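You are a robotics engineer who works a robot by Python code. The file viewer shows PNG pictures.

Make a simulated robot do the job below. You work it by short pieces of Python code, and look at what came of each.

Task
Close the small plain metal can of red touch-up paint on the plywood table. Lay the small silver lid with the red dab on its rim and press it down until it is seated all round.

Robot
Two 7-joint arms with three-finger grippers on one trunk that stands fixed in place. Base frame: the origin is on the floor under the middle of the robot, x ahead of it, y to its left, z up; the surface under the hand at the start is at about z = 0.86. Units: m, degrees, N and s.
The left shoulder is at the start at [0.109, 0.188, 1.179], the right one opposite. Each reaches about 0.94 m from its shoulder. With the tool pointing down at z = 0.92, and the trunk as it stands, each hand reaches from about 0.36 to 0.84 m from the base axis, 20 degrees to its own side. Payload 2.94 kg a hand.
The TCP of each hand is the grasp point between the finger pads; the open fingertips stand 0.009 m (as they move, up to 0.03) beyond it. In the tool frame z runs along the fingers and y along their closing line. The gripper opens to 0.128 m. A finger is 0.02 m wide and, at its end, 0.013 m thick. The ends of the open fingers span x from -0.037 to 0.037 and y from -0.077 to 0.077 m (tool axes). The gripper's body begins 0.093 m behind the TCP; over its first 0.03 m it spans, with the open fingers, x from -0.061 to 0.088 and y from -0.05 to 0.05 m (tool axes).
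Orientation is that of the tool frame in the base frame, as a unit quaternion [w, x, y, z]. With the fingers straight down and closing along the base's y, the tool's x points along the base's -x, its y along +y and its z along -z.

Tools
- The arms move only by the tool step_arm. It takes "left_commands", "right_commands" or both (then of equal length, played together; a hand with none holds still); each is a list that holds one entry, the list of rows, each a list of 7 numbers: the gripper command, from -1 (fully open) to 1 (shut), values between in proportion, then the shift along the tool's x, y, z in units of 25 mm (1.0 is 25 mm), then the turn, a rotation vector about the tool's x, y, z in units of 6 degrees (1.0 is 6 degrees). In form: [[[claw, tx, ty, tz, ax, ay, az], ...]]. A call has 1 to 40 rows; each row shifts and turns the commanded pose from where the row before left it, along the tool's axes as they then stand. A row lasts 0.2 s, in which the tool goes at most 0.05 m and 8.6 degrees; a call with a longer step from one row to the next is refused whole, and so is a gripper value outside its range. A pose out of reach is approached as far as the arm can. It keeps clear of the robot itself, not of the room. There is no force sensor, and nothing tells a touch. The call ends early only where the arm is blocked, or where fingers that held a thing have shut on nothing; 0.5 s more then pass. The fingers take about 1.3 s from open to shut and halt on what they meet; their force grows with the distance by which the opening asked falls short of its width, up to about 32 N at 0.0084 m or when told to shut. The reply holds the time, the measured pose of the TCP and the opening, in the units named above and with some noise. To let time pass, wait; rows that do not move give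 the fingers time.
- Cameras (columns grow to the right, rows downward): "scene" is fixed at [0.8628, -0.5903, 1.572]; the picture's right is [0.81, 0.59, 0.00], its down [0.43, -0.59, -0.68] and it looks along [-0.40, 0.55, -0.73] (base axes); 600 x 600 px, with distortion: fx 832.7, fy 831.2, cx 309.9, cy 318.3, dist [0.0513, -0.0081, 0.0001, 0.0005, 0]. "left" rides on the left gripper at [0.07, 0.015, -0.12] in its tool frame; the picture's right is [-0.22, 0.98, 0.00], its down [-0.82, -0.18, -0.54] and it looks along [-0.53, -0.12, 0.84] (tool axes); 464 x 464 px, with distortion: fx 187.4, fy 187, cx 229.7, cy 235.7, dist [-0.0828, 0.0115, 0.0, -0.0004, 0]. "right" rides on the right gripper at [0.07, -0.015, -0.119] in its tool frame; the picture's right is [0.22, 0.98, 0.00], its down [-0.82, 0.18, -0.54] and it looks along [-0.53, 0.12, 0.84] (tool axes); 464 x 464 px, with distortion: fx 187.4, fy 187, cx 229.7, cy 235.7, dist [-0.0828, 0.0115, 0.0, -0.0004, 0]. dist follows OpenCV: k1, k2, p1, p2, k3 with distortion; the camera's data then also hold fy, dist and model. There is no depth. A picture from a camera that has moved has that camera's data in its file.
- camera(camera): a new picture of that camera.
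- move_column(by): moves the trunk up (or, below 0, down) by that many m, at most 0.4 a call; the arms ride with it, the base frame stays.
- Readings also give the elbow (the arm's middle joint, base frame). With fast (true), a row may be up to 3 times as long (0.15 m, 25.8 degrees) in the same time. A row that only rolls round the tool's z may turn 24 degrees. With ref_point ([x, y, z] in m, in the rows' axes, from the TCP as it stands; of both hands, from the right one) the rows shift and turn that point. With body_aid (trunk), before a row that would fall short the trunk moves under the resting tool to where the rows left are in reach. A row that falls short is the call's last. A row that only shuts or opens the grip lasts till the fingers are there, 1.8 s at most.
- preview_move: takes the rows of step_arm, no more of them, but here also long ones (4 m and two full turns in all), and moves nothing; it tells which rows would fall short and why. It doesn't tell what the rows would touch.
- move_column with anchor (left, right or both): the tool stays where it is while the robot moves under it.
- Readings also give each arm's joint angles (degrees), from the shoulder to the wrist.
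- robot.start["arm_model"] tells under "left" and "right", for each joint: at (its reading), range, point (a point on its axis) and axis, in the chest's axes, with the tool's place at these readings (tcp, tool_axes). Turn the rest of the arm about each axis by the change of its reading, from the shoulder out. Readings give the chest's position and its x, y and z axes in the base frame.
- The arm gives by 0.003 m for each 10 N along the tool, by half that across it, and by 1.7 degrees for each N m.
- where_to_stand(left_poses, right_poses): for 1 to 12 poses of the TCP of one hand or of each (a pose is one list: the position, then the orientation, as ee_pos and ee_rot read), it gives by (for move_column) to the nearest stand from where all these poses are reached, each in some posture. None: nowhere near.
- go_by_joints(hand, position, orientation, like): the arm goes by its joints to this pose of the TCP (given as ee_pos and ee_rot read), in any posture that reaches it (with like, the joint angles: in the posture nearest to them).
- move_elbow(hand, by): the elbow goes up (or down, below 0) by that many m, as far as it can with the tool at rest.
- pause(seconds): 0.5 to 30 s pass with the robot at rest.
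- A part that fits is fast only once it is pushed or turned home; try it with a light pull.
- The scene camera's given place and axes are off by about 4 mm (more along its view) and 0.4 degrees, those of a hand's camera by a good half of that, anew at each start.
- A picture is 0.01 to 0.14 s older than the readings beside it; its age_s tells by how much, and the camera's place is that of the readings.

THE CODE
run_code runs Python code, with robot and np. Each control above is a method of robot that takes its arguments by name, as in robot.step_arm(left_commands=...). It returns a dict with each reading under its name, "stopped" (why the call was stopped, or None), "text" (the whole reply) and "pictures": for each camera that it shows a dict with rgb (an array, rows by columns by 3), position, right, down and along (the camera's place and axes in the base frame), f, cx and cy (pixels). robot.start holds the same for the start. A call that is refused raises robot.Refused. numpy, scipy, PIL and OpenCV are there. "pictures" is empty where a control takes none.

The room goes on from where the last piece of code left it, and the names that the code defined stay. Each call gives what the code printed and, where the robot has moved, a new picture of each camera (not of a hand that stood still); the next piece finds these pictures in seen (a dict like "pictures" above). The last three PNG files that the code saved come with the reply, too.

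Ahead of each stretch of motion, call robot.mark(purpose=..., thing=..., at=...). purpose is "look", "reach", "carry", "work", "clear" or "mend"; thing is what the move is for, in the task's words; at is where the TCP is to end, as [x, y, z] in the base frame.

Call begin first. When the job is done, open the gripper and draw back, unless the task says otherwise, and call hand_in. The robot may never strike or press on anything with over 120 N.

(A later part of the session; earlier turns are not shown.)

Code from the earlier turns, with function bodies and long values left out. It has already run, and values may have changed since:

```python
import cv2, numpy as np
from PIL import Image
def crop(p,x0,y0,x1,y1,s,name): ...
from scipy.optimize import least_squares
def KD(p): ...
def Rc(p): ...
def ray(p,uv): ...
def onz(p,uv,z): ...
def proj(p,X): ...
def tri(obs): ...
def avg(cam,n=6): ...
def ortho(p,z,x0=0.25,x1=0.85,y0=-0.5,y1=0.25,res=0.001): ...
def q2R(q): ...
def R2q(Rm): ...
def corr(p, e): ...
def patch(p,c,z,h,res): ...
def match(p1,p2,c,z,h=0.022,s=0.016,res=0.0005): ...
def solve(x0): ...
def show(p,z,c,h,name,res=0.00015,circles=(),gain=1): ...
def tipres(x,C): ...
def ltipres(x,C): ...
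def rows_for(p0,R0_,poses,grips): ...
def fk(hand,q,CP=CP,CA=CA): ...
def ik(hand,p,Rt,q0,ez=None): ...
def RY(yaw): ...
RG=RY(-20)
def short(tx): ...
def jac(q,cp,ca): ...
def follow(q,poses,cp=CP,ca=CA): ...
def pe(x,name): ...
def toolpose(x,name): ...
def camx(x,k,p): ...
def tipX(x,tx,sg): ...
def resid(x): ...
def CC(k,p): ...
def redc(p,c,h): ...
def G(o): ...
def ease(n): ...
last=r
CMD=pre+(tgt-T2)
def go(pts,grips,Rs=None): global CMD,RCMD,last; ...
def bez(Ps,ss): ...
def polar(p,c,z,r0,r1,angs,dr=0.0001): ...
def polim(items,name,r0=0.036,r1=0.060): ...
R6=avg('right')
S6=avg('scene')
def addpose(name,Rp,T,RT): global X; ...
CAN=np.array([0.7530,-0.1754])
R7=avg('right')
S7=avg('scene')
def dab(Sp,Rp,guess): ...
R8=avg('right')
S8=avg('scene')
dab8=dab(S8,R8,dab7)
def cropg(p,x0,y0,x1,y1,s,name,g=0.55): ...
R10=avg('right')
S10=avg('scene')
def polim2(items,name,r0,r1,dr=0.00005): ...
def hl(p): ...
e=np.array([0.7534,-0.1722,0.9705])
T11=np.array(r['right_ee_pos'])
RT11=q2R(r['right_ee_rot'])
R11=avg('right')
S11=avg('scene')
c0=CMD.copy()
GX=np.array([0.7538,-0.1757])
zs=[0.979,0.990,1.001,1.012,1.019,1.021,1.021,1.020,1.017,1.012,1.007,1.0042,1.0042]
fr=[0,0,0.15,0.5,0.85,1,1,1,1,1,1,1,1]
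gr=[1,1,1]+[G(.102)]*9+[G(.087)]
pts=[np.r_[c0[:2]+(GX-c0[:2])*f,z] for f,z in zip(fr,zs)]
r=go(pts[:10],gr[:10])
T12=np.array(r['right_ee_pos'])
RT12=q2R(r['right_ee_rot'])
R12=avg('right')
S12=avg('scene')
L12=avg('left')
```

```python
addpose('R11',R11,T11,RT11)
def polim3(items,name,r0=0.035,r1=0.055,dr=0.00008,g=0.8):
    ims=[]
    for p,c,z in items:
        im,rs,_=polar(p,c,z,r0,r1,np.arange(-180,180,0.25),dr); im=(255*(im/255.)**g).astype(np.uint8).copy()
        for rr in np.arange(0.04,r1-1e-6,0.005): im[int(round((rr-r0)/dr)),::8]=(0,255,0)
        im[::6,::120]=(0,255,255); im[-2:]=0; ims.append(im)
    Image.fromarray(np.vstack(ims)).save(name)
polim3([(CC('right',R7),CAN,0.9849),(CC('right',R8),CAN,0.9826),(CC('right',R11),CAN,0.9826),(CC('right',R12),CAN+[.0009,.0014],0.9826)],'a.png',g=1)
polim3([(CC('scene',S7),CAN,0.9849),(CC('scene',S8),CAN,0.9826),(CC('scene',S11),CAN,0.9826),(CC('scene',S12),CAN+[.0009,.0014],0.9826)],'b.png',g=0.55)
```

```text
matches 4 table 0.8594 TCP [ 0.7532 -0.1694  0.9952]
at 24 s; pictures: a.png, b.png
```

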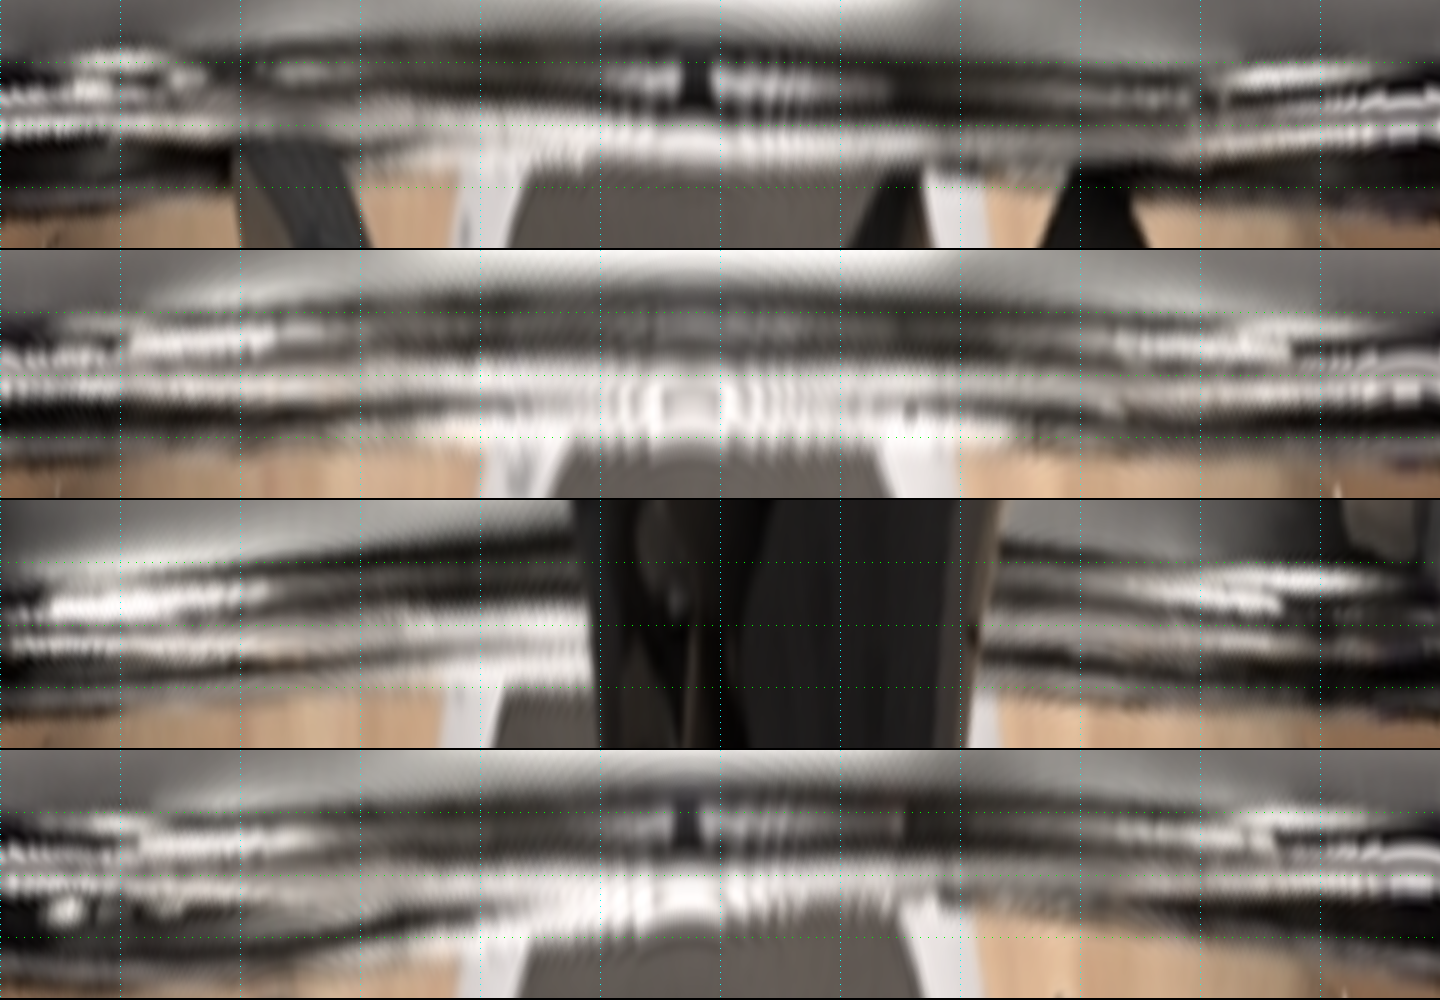

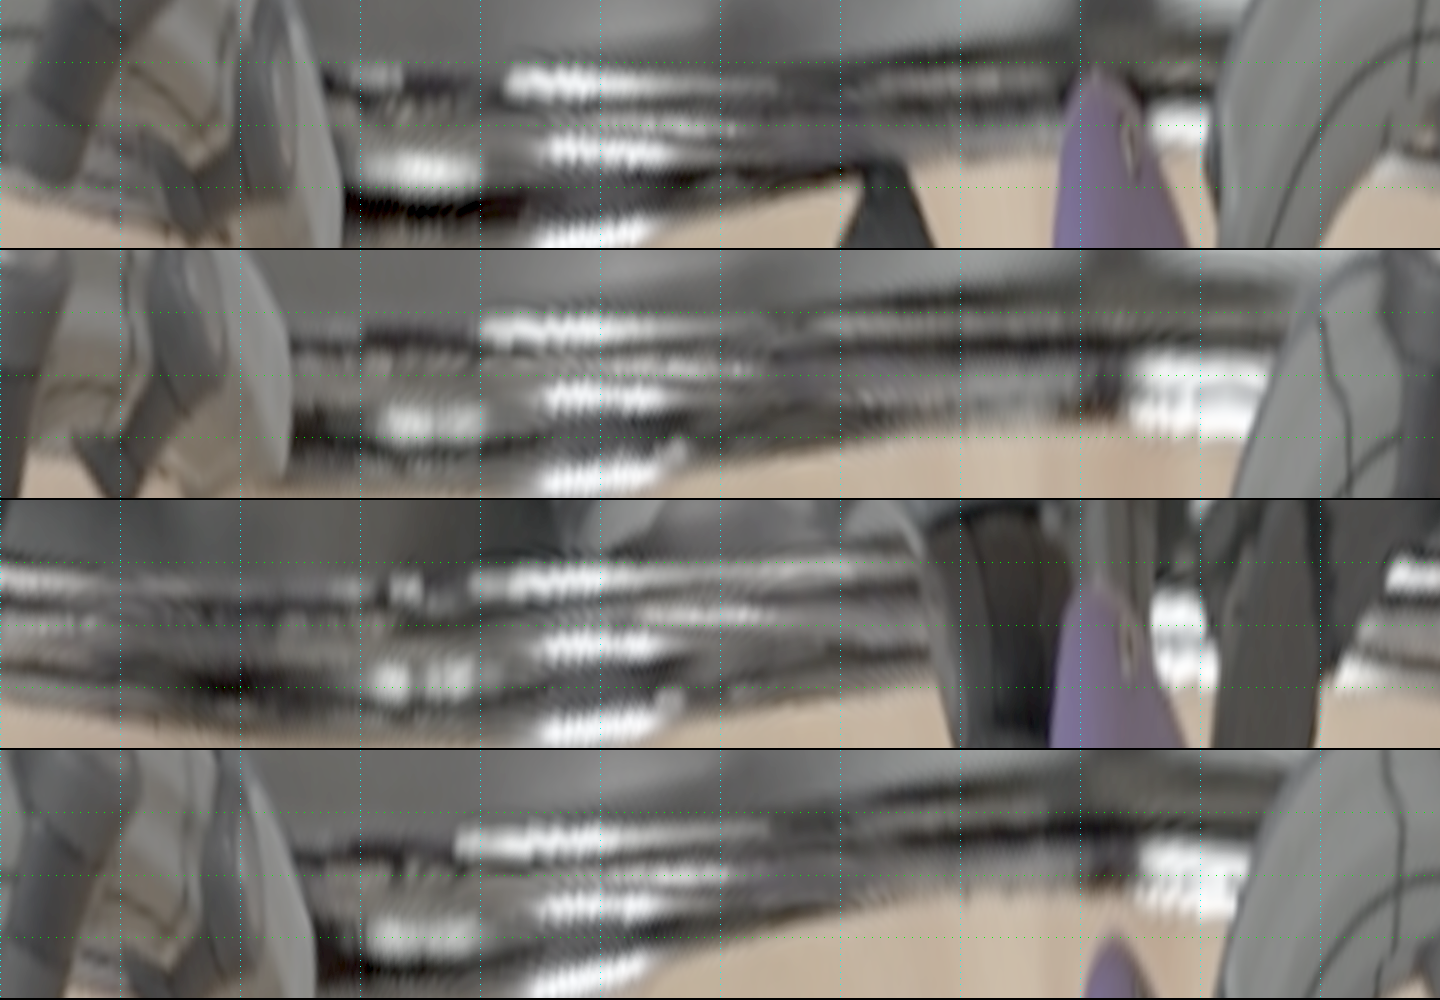

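```python
def radshift(pa,ca,za,pb,cb,zb,angs,r0,r1,w=6,ms=0.003,chan=None):
    out=[]
    for a in angs:
        A=np.arange(a-w,a+w,0.5);dr=0.00005
        ia=polar(pa,ca,za,r0,r1,A,dr)[0].astype(np.float32);ib=polar(pb,cb,zb,r0-ms,r1+ms,A,dr)[0].astype(np.float32)
        f=(lambda i:i.mean((1,2))) if chan is None else chan
        pa_,pb_=f(ia).astype(np.float32),f(ib).astype(np.float32)
        c=cv2.matchTemplate(pb_[None],pa_[None],cv2.TM_CCOEFF_NORMED)[0]
        out.append((a,c.argmax()*dr-ms,c.max()))
    return np.array(out)
def design(p,c,z,angs,r):
    a=np.radians(angs);n=np.c_[np.cos(a),np.sin(a)];Pp=c+r*n
    k=((Pp-p['position'][:2])*n).sum(1)/(p['position'][2]-z)
    return np.c_[n,k,k*n[:,0],k*n[:,1]]
def lidfit(Sa,Ra,za,Sb,Rb,zb,cb=None,sang=np.r_[-80:30:10,60,70,80],rang=np.arange(-180,180,10),ca=None,verbose=False):
    ca=CAN if ca is None else ca; cb=CAN if cb is None else cb
    As=[];bs=[]
    for k,pa,pb,an in (('scene',Sa,Sb,sang),('right',Ra,Rb,rang)):
        o=radshift(CC(k,pa),ca,za,CC(k,pb),cb,zb,an,0.0375,0.0465)
        o=o[o[:,2]>0.8]
        if verbose: print(k,[(int(a),round(float(s)*1000,1)) for a,s,c in o])
        As.append(design(CC(k,pb),cb,zb,o[:,0],0.043));bs.append(o[:,1]*1000)
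    A=np.vstack(As);b=np.concatenate(bs)
    s=least_squares(lambda x:A@x-b,np.zeros(5),loss='soft_l1',f_scale=0.15)
    print('dx dy dz tiltx(+x side up, mm) tilty',s.x.round(2),'n',len(b),'med res',np.median(abs(s.fun)).round(2))
    return s.x
lidfit(S7,R7,0.9849,S6,R6,0.9937)
lidfit(S7,R7,0.9849,S8,R8,0.9826,verbose=True)
lidfit(S7,R7,0.9849,S12,R12,0.9826,verbose=True)
lidfit(S8,R8,0.9826,S12,R12,0.9826)
chro=lambda i:(i[...,0]-i[...,2]).mean(1)
for k,pa,pb,an in (('scene',S8,S12,np.r_[-90:-40:10,0:100:10]),('right',R8,R12,np.r_[-180:-125:10,-90,-80,-70,60,70,110:180:10])):
    o=radshift(CC(k,pa),CAN,0.98,CC(k,pb),CAN,0.98,an,0.049,0.055,chan=chro,ms=0.002)
    A=design(CC(k,pb),CAN,0.98,o[:,0],0.052)[:,:2]
    print('can',k,np.linalg.lstsq(A,o[:,1]*1000,rcond=None)[0].round(2),(o[:,1]*1000).round(1))
```

```text
dx dy dz tiltx(+x side up, mm) tilty [-0.6   0.58 -0.05 -0.15 -0.01] n 49 med res 0.03
scene [(-80, -0.6), (-70, 0.3), (-50, -0.1), (-40, -0.2), (-30, -0.4), (-20, -0.5), (-10, -0.6), (0, -0.7), (10, -0.7), (60, -0.7), (70, -0.7), (80, -0.4)]
right [(-180, 0.9), (-170, 1.0), (-160, 1.1), (-150, 1.0), (-110, 1.0), (-100, 0.9), (-90, 0.7), (-80, 0.6), (-70, 0.4), (-60, 0.2), (-50, 0.1), (-40, 0.0), (-30, -0.1), (-20, -0.2), (-10, -0.4), (0, -0.5), (20, -0.6), (30, -0.7), (40, -0.7), (50, -0.8), (60, -0.9), (70, -0.9), (80, -0.8), (90, -0.7), (100, -0.5), (150, 0.4), (160, 0.7), (170, 0.8)]
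dx dy dz tiltx(+x side up, mm) tilty [-0.76 -0.67  0.11  0.29  0.12] n 40 med res 0.06
scene [(-80, -0.9), (-70, 0.2), (-50, 0.5), (-40, 0.4), (-30, 0.5), (-20, 0.6), (-10, 0.6), (0, 0.6), (10, 0.6), (20, 0.6), (60, 0.3), (70, 0.1), (80, 0.1)]
right [(-180, -0.4), (-170, -0.4), (-150, -0.4), (-100, -0.3), (-90, -0.2), (-80, -0.1), (-70, -0.1), (-60, -0.1), (-50, -0.1), (-40, 0.1), (-30, 0.1), (-20, 0.1), (-10, 0.2), (0, 0.2), (10, 0.2), (20, 0.2), (30, 0.3), (40, 0.4), (50, 0.3), (60, 0.1), (70, 0.1), (80, 0.0), (90, -0.1), (100, -0.2), (110, -0.3), (140, -0.5), (150, -0.5), (160, -0.5), (170, -0.6)]
dx dy dz tiltx(+x side up, mm) tilty [ 0.51  0.11 -0.18 -0.23  0.02] n 42 med res 0.06
dx dy dz tiltx(+x side up, mm) tilty [ 1.28  0.71 -0.45 -0.14 -0.01] n 49 med res 0.08
can scene [-0.69 -1.27] [ 1.2  1.   0.8  0.6  0.4 -0.6 -0.8 -0.9 -1.  -1.4 -1.6 -1.6 -1.5 -1.4
 -1.5]
can right [-0.47 -0.82] [ 0.4  0.5  0.6  0.8  0.9  0.8  0.6  0.5  0.3 -1.6 -1.2 -0.6 -0.5 -0.4
 -0.2  0.   0.1  0.1]
at 24 s; pictures: none, as the robot has not moved
```

```python
CAN0=CAN.copy(); CAN=CAN0+np.array([-0.0007,-0.0012])
GX=np.array([0.7540,-0.1762])
robot.mark(purpose='mend',thing='small silver lid with the red dab',at=[float(GX[0]),float(GX[1]),1.004])
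r=go([np.r_[GX,1.0075],np.r_[GX,1.0042],np.r_[GX,1.0042],np.r_[GX,1.0042]],[G(.102)]*3+[G(.087)])
def look(name):
    T=np.array(last['right_ee_pos']);RT=q2R(last['right_ee_rot'])
    Rp=avg('right');Sp=avg('scene');addpose(name,Rp,T,RT);return Sp,Rp
def canshift(Sb,Rb):
    for k,pa,pb,an in (('scene',S8,Sb,np.r_[-90:-40:10,0:30:10,60:90:10]),('right',R8,Rb,np.r_[-180:-125:10,-80,-70,60,70,110:180:10])):
        o=radshift(CC(k,pa),CAN0,0.98,CC(k,pb),CAN,0.98,an,0.049,0.055,chan=chro,ms=0.003)
        A=design(CC(k,pb),CAN,0.98,o[:,0],0.052)[:,:2]
        s=least_squares(lambda x:A@x-o[:,1]*1000,np.zeros(2),loss='soft_l1',f_scale=0.15)
        print('can top from CAN',k,s.x.round(2),'med',np.median(abs(s.fun)).round(2))
    o=radshift(CC('scene',S8),CAN0,0.8605,CC('scene',Sb),CAN,0.8605,[-145,-135,-125,-35,-25,-15,0,10],0.049,0.054,ms=0.003)
    A=design(CC('scene',Sb),CAN,0.8605,o[:,0],0.052)[:,:2]
    s=least_squares(lambda x:A@x-o[:,1]*1000,np.zeros(2),loss='soft_l1',f_scale=0.15);print('can base from CAN',s.x.round(2))
def report(Sb,Rb,z=0.9826):
    lidfit(S8,R8,0.9826,Sb,Rb,z,ca=CAN0,cb=CAN);canshift(Sb,Rb)
    Image.fromarray(np.hstack([cropg(Sb,425,380,585,530,5,None,0.7),cropg(Rb,150,130,320,280,5,None,0.9)])).save('a.png')
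report(S12,R12)
S13,R13=look('R13');report(S13,R13)
```

```text
stopped None
t: 25.3
right_ee_pos: [0.7541, -0.177, 1.0039]
right_ee_rot: [0.001, 0.175, 0.984, 0.0]
right_opening: 0.09
right_joint angles: [96.8, 39.3, -57.1, 43.7, -104.2, 92.6, -136.6]
right_elbow: [0.4312, -0.2819, 1.2354]
right joints allow a turn about the tool's z of: [310.0, -30.0]
trunk travel left (down, up): [-0.474, 0.073]
chest position: [0.0344, 0.0005, 1.2685]
chest axes: [[0.9318, 0.0, -0.363], [0.0, 1.0, 0.0], [0.363, 0.0, 0.9318]]
cmd [ 0.754  -0.1762  1.0042]
dx dy dz tiltx(+x side up, mm) tilty [ 1.94  1.95 -0.46 -0.16 -0.04] n 47 med res 0.05
can top from CAN scene [0.02 0.01] med 0.13
can top from CAN right [0.27 0.38] med 0.07
can base from CAN [0.1  0.09]
right pos sd [0. 0. 0.] [0. 0. 0.]
scene pos sd [0. 0. 0.] [0. 0. 0.]
matches 4 table 0.8593 TCP [ 0.7532 -0.1776  1.0046]
dx dy dz tiltx(+x side up, mm) tilty [ 0.41  1.01 -0.46 -0.27 -0.19] n 41 med res 0.09
can top from CAN scene [0.47 0.73] med 0.04
can top from CAN right [0.63 1.05] med 0.08
can base from CAN [0.55 0.76]
at 25 s; pictures: scene, right, a.png
```

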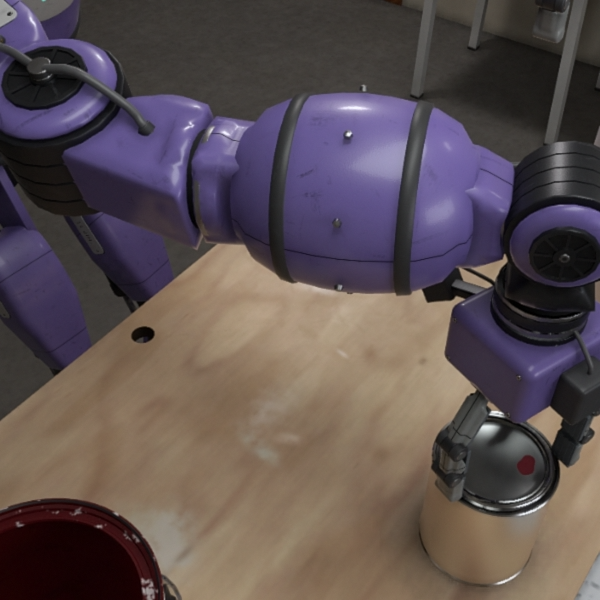

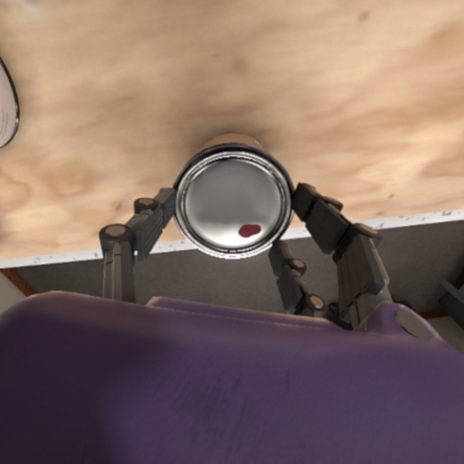

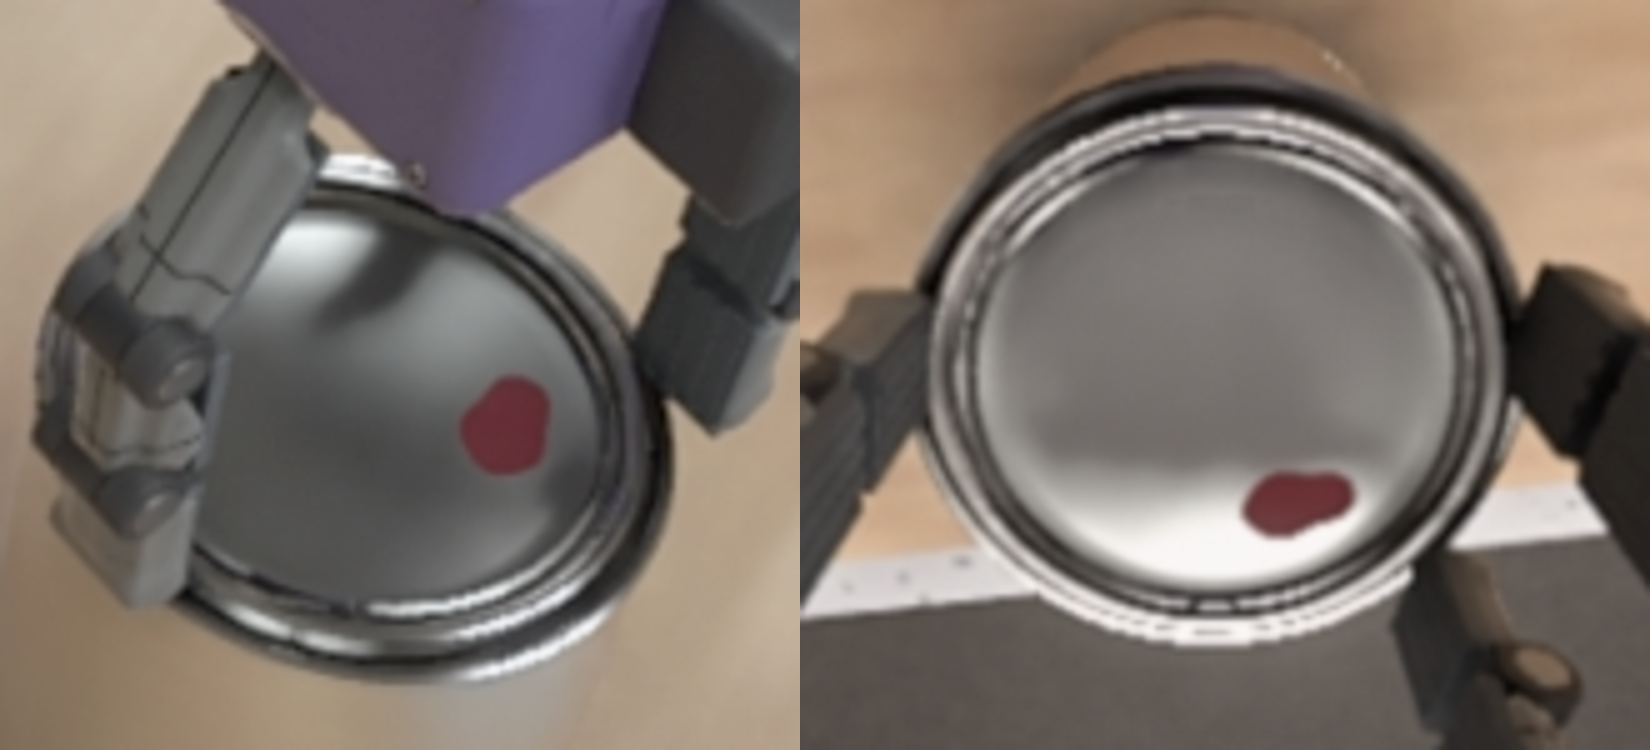

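```python
robot.mark(purpose='work',thing='small silver lid with the red dab',at=[float(GX[0]),float(GX[1]),1.008])
r=go([np.r_[GX,1.0062],np.r_[GX,1.0082]],[G(.087)]*2)
S14,R14=look('R14');report(S14,R14,0.9836);print(hl(S13),hl(S14))
d13=dab(S13,R13,dab8+[-0.001,0.002,0]);d14=dab(S14,R14,d13)
```

```text
stopped None
t: 26.6
right_ee_pos: [0.7545, -0.1748, 1.0078]
right_ee_rot: [0.0, 0.175, 0.985, -0.001]
right_opening: 0.09
right_joint angles: [97.3, 39.2, -57.1, 43.5, -104.2, 93.0, -136.6]
right_elbow: [0.4345, -0.2803, 1.2353]
right joints allow a turn about the tool's z of: [310.0, -30.0]
trunk travel left (down, up): [-0.474, 0.073]
chest position: [0.0348, 0.0006, 1.2685]
chest axes: [[0.9316, -0.0001, -0.3634], [0.0, 1.0, 0.0], [0.3634, 0.0, 0.9316]]
cmd [ 0.754  -0.1762  1.0082]
right pos sd [0. 0. 0.] [0. 0. 0.]
scene pos sd [0. 0. 0.] [0. 0. 0.]
matches 4 table 0.8593 TCP [ 0.7556 -0.1752  1.0082]
dx dy dz tiltx(+x side up, mm) tilty [ 1.19  2.    2.    0.12 -0.42] n 38 med res 0.2
can top from CAN scene [0.63 0.7 ] med 0.1
can top from CAN right [0.66 1.29] med 0.07
can base from CAN [0.55 0.77]
[39.98, 45.27, 52.32] [38.97, 44.17, 52.32]
dab [ 0.7753 -0.1633  0.977 ] [525.96 464.97] [248.9  229.87] [array([ 0.2, -0.1]), array([-0.1, -0.1])] lid c [ 0.7511 -0.1728  0.9816]
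dab [ 0.7761 -0.1622  0.9807] [528.21 462.07] [248.93 229.87] [array([ 0.3, -0.1]), array([-0.2, -0.2])] lid c [ 0.7519 -0.1717  0.9853]
at 27 s; pictures: scene, right, a.png
```

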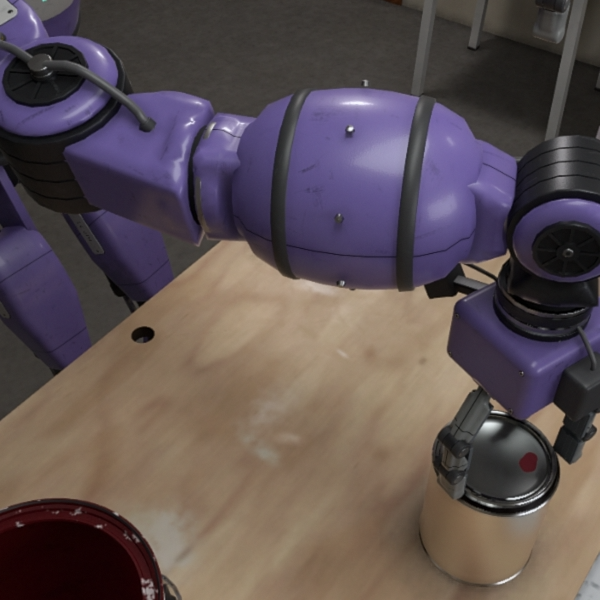

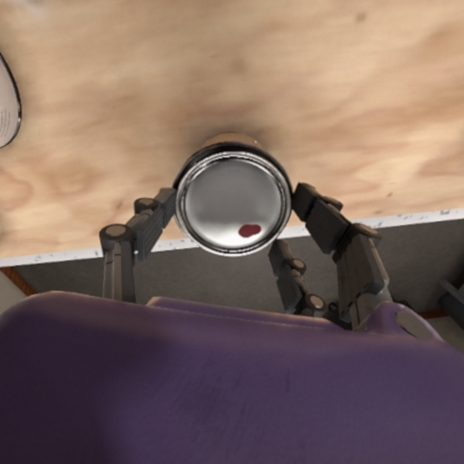

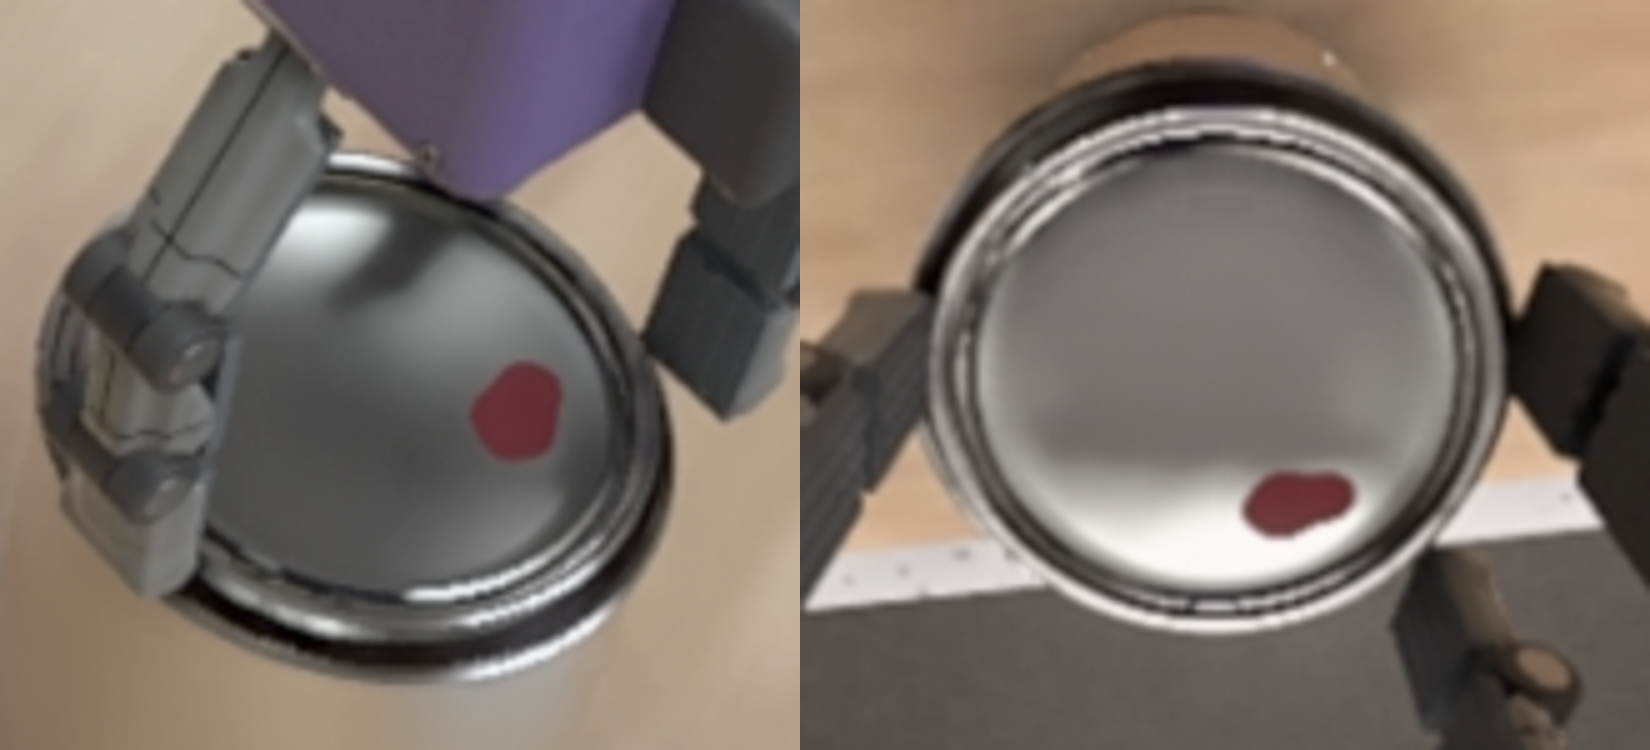

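```python
CAN=CAN+np.array([0.00055,0.00075])
G2=GX+np.array([-0.0007,-0.0008])
zs=[1.015,1.025,1.032,1.029,1.020,1.012,1.008]
pts=[np.r_[GX+(G2-GX)*min(1,(i+1)/3),z] for i,z in enumerate(zs)]
tx=robot.preview_move(right_commands=[rows_for(CMD,RG,[(p,RG) for p in pts],[G(.087)]*len(pts))])['text'];print(tx)
if 'every row' in tx:
    robot.mark(purpose='mend',thing='small silver lid with the red dab',at=[float(G2[0]),float(G2[1]),1.004])
    r=go(pts,[G(.087)]*len(pts))
    S15,R15=look('R15');report(S15,R15,0.9856);print(hl(S15));d15=dab(S15,R15,d14)
```

```text
every row is in reach
stopped None
t: 28.4
right_ee_pos: [0.7537, -0.1779, 1.0094]
right_ee_rot: [0.0, 0.175, 0.985, -0.002]
right_opening: 0.09
right_joint angles: [97.3, 39.4, -57.4, 43.7, -103.9, 93.0, -136.6]
right_elbow: [0.4342, -0.2797, 1.2355]
right joints allow a turn about the tool's z of: [310.0, -30.0]
trunk travel left (down, up): [-0.474, 0.073]
chest position: [0.0348, 0.0005, 1.2684]
chest axes: [[0.9316, 0.0, -0.3635], [0.0, 1.0, 0.0], [0.3635, 0.0, 0.9316]]
cmd [ 0.7533 -0.177   1.008 ]
right pos sd [0. 0. 0.] [0. 0. 0.]
scene pos sd [0. 0. 0.] [0. 0. 0.]
matches 4 table 0.8593 TCP [ 0.7539 -0.1782  1.0095]
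dx dy dz tiltx(+x side up, mm) tilty [ 0.07 -0.23  0.36 -0.11 -0.14] n 42 med res 0.04
can top from CAN scene [-0.05 -0.26] med 0.08
can top from CAN right [-0.24  0.22] med 0.13
can base from CAN [0.01 0.  ]
[38.85, 44.25, 52.19]
dab [ 0.7756 -0.1637  0.9806] [527.01 462.97] [248.93 229.87] [array([ 0.1, -0. ]), array([-0.1, -0.1])] lid c [ 0.7514 -0.1732  0.9852]
at 28 s; pictures: scene, a.png
```

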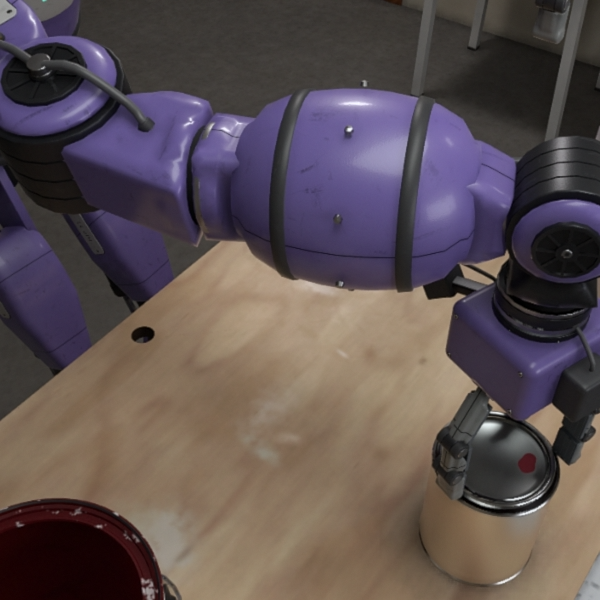

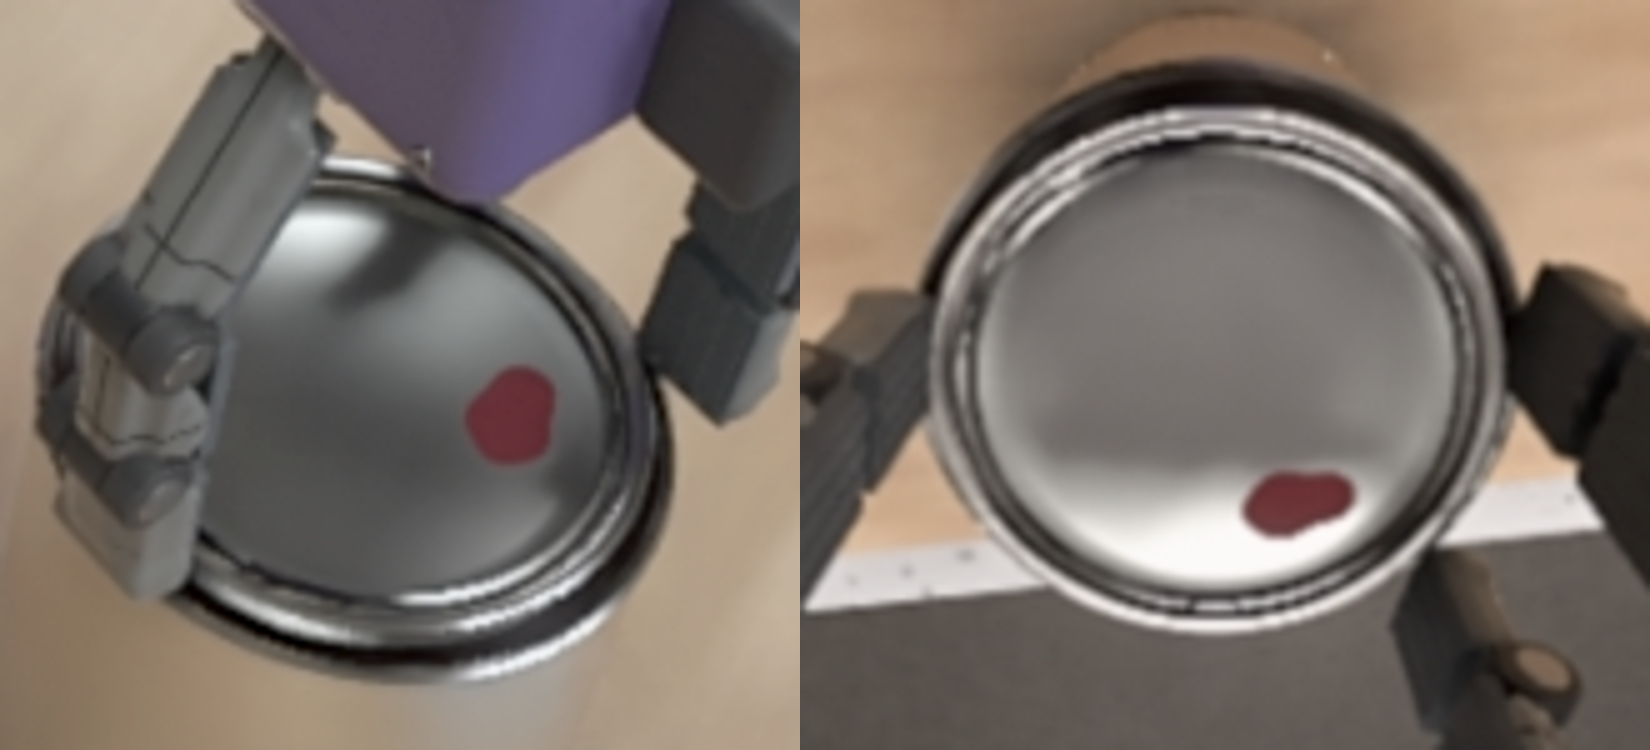

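```python
G3=G2-0.0008*RG[:2,1]
robot.mark(purpose='mend',thing='small silver lid with the red dab',at=[float(G3[0]),float(G3[1]),1.016])
pts=[np.r_[G2,1.0055],np.r_[G2,1.0038],np.r_[G2,1.0038],np.r_[G2,1.0038],np.r_[G2,1.011],np.r_[G3,1.017],np.r_[G3,1.016]]
gr=[G(.087)]*3+[G(.100)]*3+[G(.076)]
r=go(pts,gr)
S16,R16=look('R16');report(S16,R16);print(hl(S16));d16=dab(S16,R16,d13)
```

```text
stopped None
t: 30.6
right_ee_pos: [0.7527, -0.178, 1.0162]
right_ee_rot: [-0.001, 0.175, 0.985, 0.002]
right_opening: 0.0764
right_joint angles: [97.8, 39.8, -57.2, 43.7, -103.3, 93.6, -136.8]
right_elbow: [0.431, -0.2847, 1.24]
right joints allow a turn about the tool's z of: [310.0, -30.0]
trunk travel left (down, up): [-0.474, 0.073]
chest position: [0.0347, 0.0006, 1.2684]
chest axes: [[0.9316, 0.0, -0.3634], [0.0, 1.0, 0.0], [0.3634, 0.0, 0.9316]]
cmd [ 0.753  -0.1778  1.016 ]
right pos sd [0. 0. 0.] [0. 0. 0.]
scene pos sd [0. 0. 0.] [0. 0. 0.]
matches 5 table 0.8593 TCP [ 0.7533 -0.1777  1.0167]
dx dy dz tiltx(+x side up, mm) tilty [-0.29 -0.11 -0.58 -0.43  0.03] n 39 med res 0.12
can top from CAN scene [-0.07  0.03] med 0.04
can top from CAN right [-0.37  0.34] med 0.08
can base from CAN [0.01 0.  ]
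[40.25, 45.52, 52.16]
dab [ 0.7752 -0.1636  0.9766] [526.02 465.32] [248.3 224. ] [array([-0.1,  0. ]), array([0.1, 0.1])] lid c [ 0.751  -0.1731  0.9812]
at 31 s; pictures: scene, right, a.png
```

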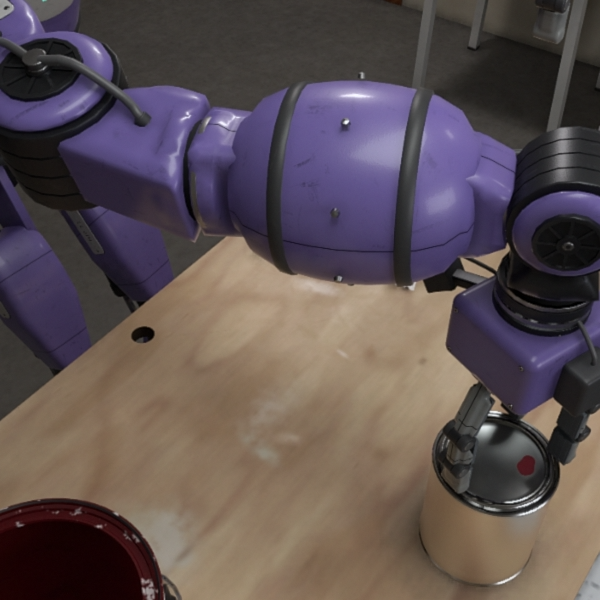

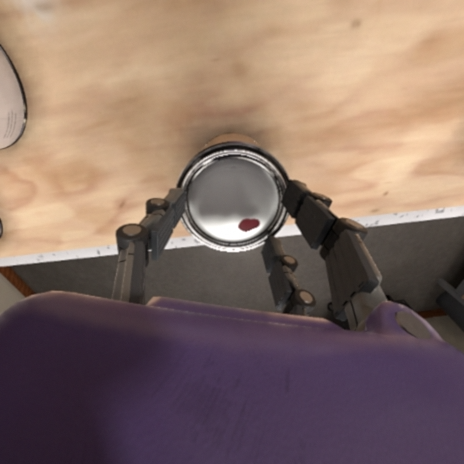

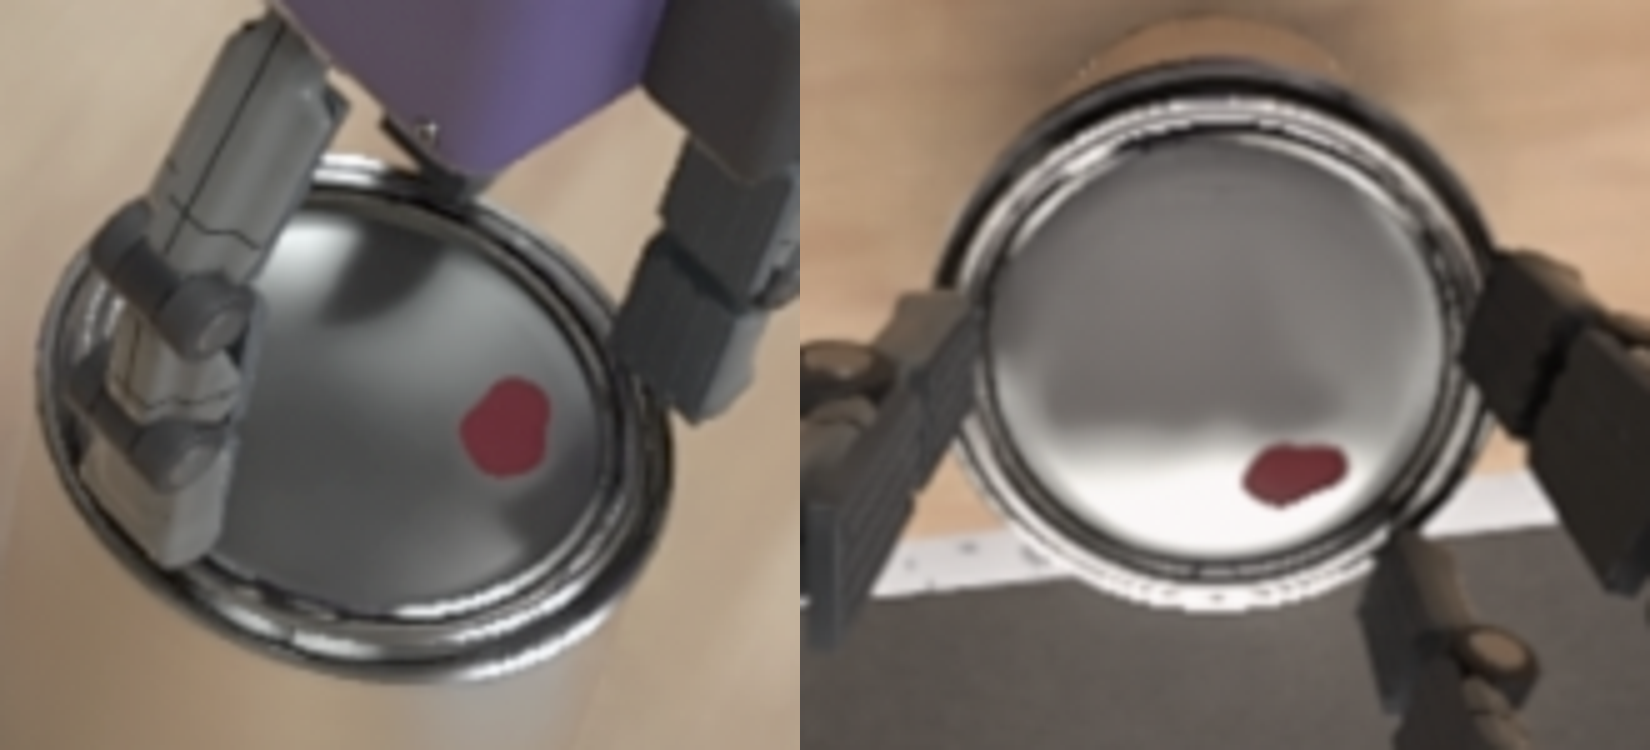

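```python
robot.mark(purpose='work',thing='small silver lid with the red dab',at=[float(G3[0]),float(G3[1]),1.008])
pts=[np.r_[G3,z] for z in (1.012,1.008,1.004,1.000,0.997,0.994)]
r=go(pts,[G(.076)]*len(pts))
print('force at most',(r['right_ee_pos'][2]-CMD[2])/0.0003)
S17,R17=look('R17');report(S17,R17);print(hl(S17));d17=dab(S17,R17,d16)
```

```text
stopped None
t: 32.2
right_ee_pos: [0.754, -0.177, 1.0083]
right_ee_rot: [0.004, 0.174, 0.985, 0.004]
right_opening: 0.0789
right_joint angles: [97.2, 39.5, -57.5, 43.4, -103.6, 92.4, -136.9]
right_elbow: [0.4325, -0.2791, 1.2353]
right joints allow a turn about the tool's z of: [310.0, -30.0]
trunk travel left (down, up): [-0.474, 0.073]
chest position: [0.0306, -0.0003, 1.2691]
chest axes: [[0.9327, -0.0001, -0.3606], [0.0, 1.0, -0.0003], [0.3606, 0.0002, 0.9327]]
cmd [ 0.753  -0.1778  0.994 ]
force at most 47.6666666666666
right pos sd [0. 0. 0.] [0. 0. 0.]
scene pos sd [0. 0. 0.] [0. 0. 0.]
matches 4 table 0.8593 TCP [ 0.7539 -0.1769  1.0086]
dx dy dz tiltx(+x side up, mm) tilty [-0.42  0.03 -0.44 -0.39  0.05] n 36 med res 0.06
can top from CAN scene [-0.05 -0.  ] med 0.06
can top from CAN right [-0.28  0.2 ] med 0.09
can base from CAN [0.01 0.  ]
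[40.04, 45.33, 52.16]
dab [ 0.7751 -0.1635  0.9768] [525.99 465.11] [248.99 227.15] [array([-0.1,  0. ]), array([0., 0.])] lid c [ 0.751  -0.173   0.9814]
at 32 s; pictures: scene, right, a.png
```

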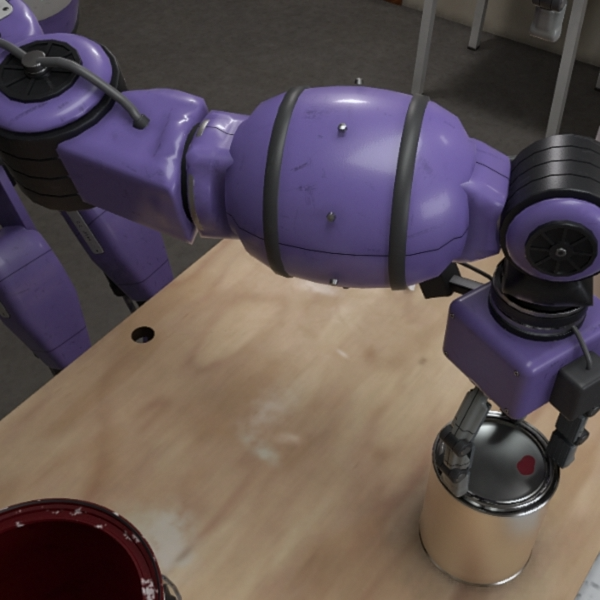

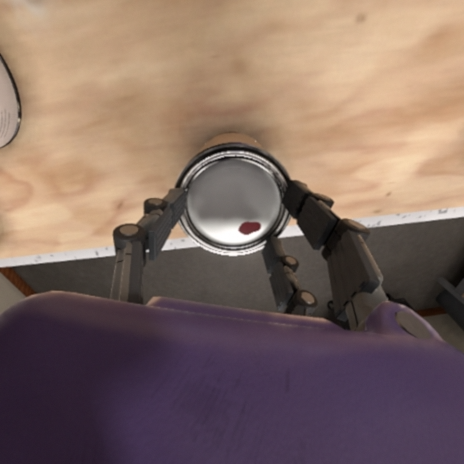

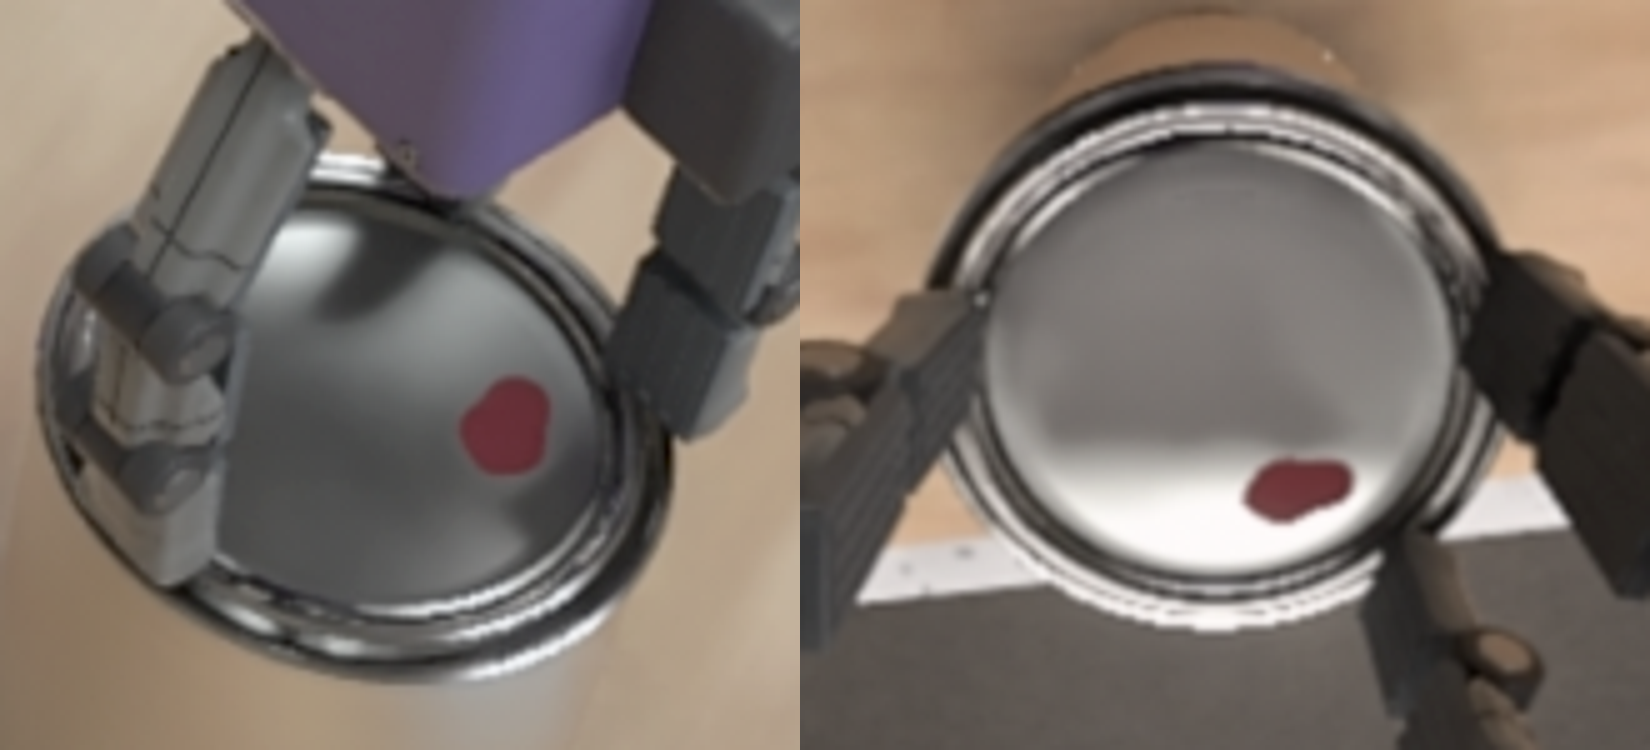

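```python
robot.mark(purpose='work',thing='small silver lid with the red dab',at=[float(G3[0]),float(G3[1]),1.007])
G4=G3+np.array([0.0005,0.0005])
pts=[np.r_[G4,z] for z in (0.9905,0.987,0.984,0.9815,0.9815,0.9815)]
r=go(pts,[G(.072)]*len(pts))
print('force at most',(r['right_ee_pos'][2]-CMD[2])/0.0003)
S18,R18=look('R18');report(S18,R18);print(hl(S18));d18=dab(S18,R18,d16)
```

```text
stopped None
t: 33.5
right_ee_pos: [0.7534, -0.1763, 1.0091]
right_ee_rot: [0.006, 0.176, 0.984, -0.001]
right_opening: 0.0764
right_joint angles: [96.8, 38.4, -55.5, 42.3, -106.0, 93.1, -137.4]
right_elbow: [0.4343, -0.2796, 1.2323]
right joints allow a turn about the tool's z of: [310.0, -30.0]
trunk travel left (down, up): [-0.474, 0.073]
chest position: [0.0294, 0.0003, 1.2697]
chest axes: [[0.9333, -0.0002, -0.3592], [0.0, 1.0, -0.0005], [0.3592, 0.0004, 0.9333]]
cmd [ 0.7535 -0.1773  0.9815]
force at most 92.00000000000024
right pos sd [0. 0. 0.] [0. 0. 0.]
scene pos sd [0. 0. 0.] [0. 0. 0.]
matches 4 table 0.8592 TCP [ 0.7536 -0.1759  1.0093]
dx dy dz tiltx(+x side up, mm) tilty [-0.19 -0.19 -1.14 -0.51 -0.03] n 38 med res 0.08
can top from CAN scene [-0.12  0.04] med 0.04
can top from CAN right [-0.3  -0.17] med 0.09
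can base from CAN [0.01 0.03]
[40.71, 45.94, 52.11]
dab [ 0.7753 -0.1638  0.976 ] [525.96 465.96] [248.02 226.68] [array([-0.1,  0. ]), array([0.1, 0. ])] lid c [ 0.7512 -0.1733  0.9806]
at 34 s; pictures: scene, a.png
```

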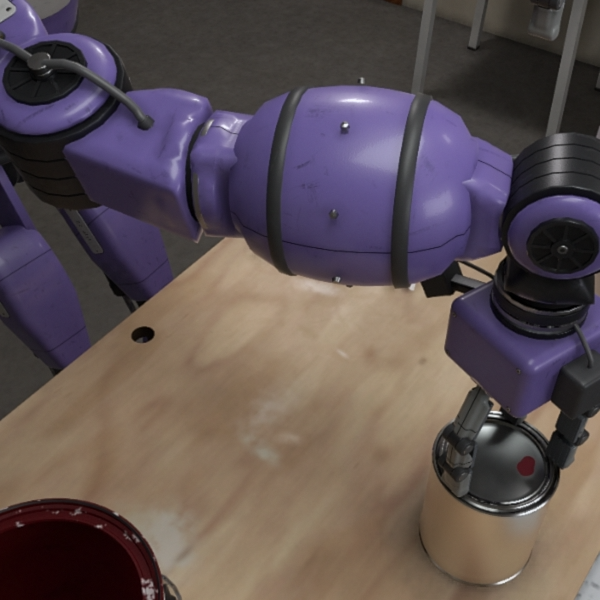

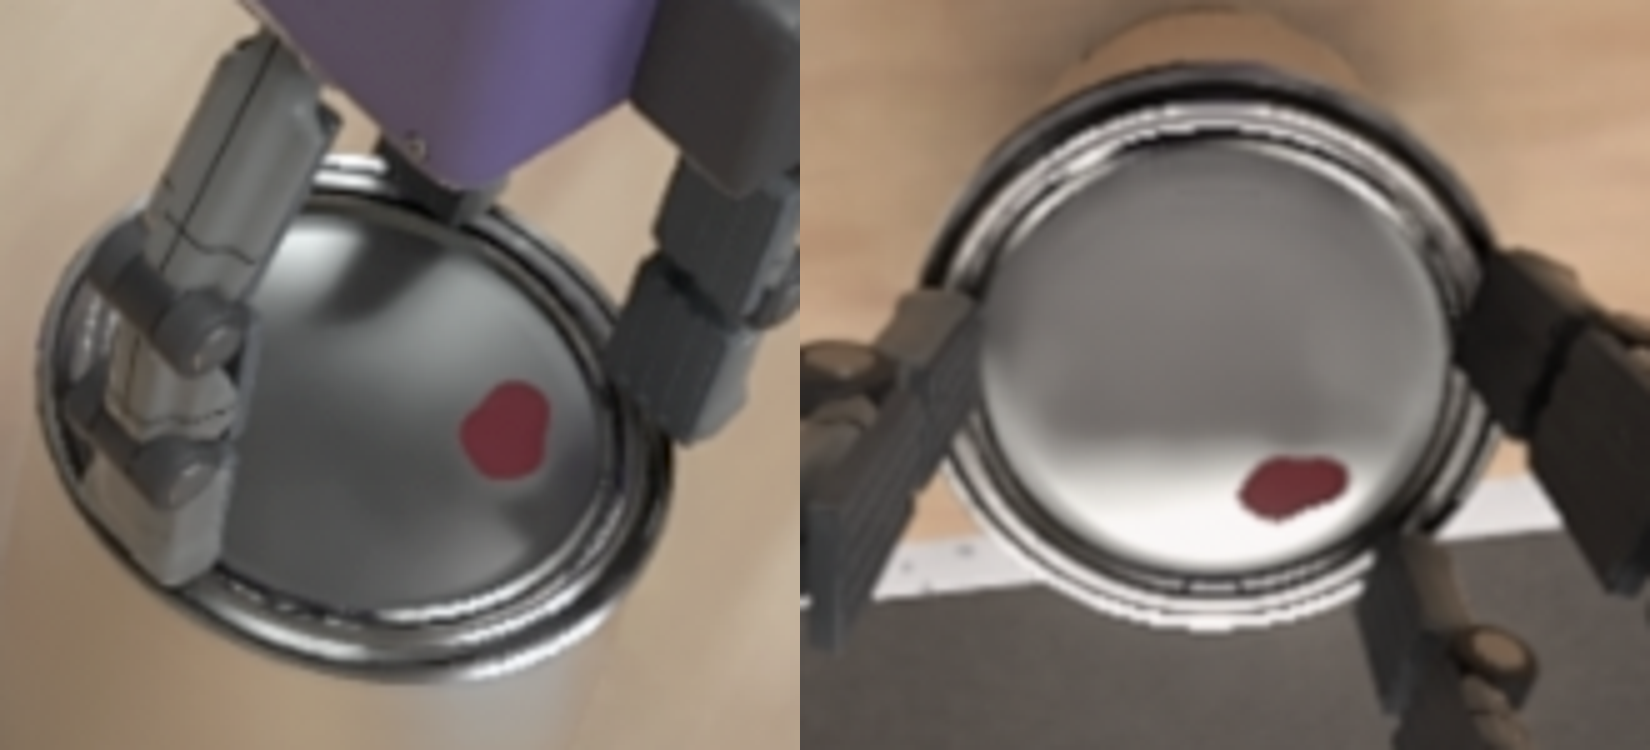

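```python
robot.mark(purpose='work',thing='small silver lid with the red dab',at=[float(G4[0]),float(G4[1]),1.007])
pts=[np.r_[G4,z] for z in (0.980,0.9785,0.9785)]
r=go(pts,[G(.072)]*len(pts))
print('force at most',(r['right_ee_pos'][2]-CMD[2])/0.0003)
S19,R19=look('R19');report(S19,R19);print(hl(S19));d19=dab(S19,R19,d16)
polim3([(CC('scene',p),CAN,0.98) for p in (S16,S17,S18,S19)],'b.png',g=0.55)
```

```text
stopped None
t: 34.2
right_ee_pos: [0.7534, -0.1763, 1.009]
right_ee_rot: [0.006, 0.176, 0.984, -0.001]
right_opening: 0.0764
right_joint angles: [96.9, 38.3, -55.5, 42.1, -106.0, 93.0, -137.5]
right_elbow: [0.4337, -0.2756, 1.234]
right joints allow a turn about the tool's z of: [320.0, -30.0]
trunk travel left (down, up): [-0.474, 0.073]
chest position: [0.0289, 0.0005, 1.2698]
chest axes: [[0.9334, -0.0003, -0.3587], [0.0, 1.0, -0.0007], [0.3587, 0.0006, 0.9334]]
cmd [ 0.7535 -0.1773  0.9785]
force at most 101.66666666666622
right pos sd [0. 0. 0.] [0. 0. 0.]
scene pos sd [0. 0. 0.] [0. 0. 0.]
matches 4 table 0.8592 TCP [ 0.7535 -0.1759  1.0091]
dx dy dz tiltx(+x side up, mm) tilty [-0.21 -0.18 -1.13 -0.55 -0.01] n 38 med res 0.08
can top from CAN scene [-0.09  0.04] med 0.04
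can top from CAN right [-0.33 -0.19] med 0.07
can base from CAN [0.01 0.05]
[40.72, 45.96, 52.11]
dab [ 0.7753 -0.1638  0.9759] [525.99 465.98] [247.97 226.69] [array([-0.1,  0. ]), array([0.1, 0. ])] lid c [ 0.7511 -0.1733  0.9805]
at 34 s; pictures: scene, a.png, b.png
```

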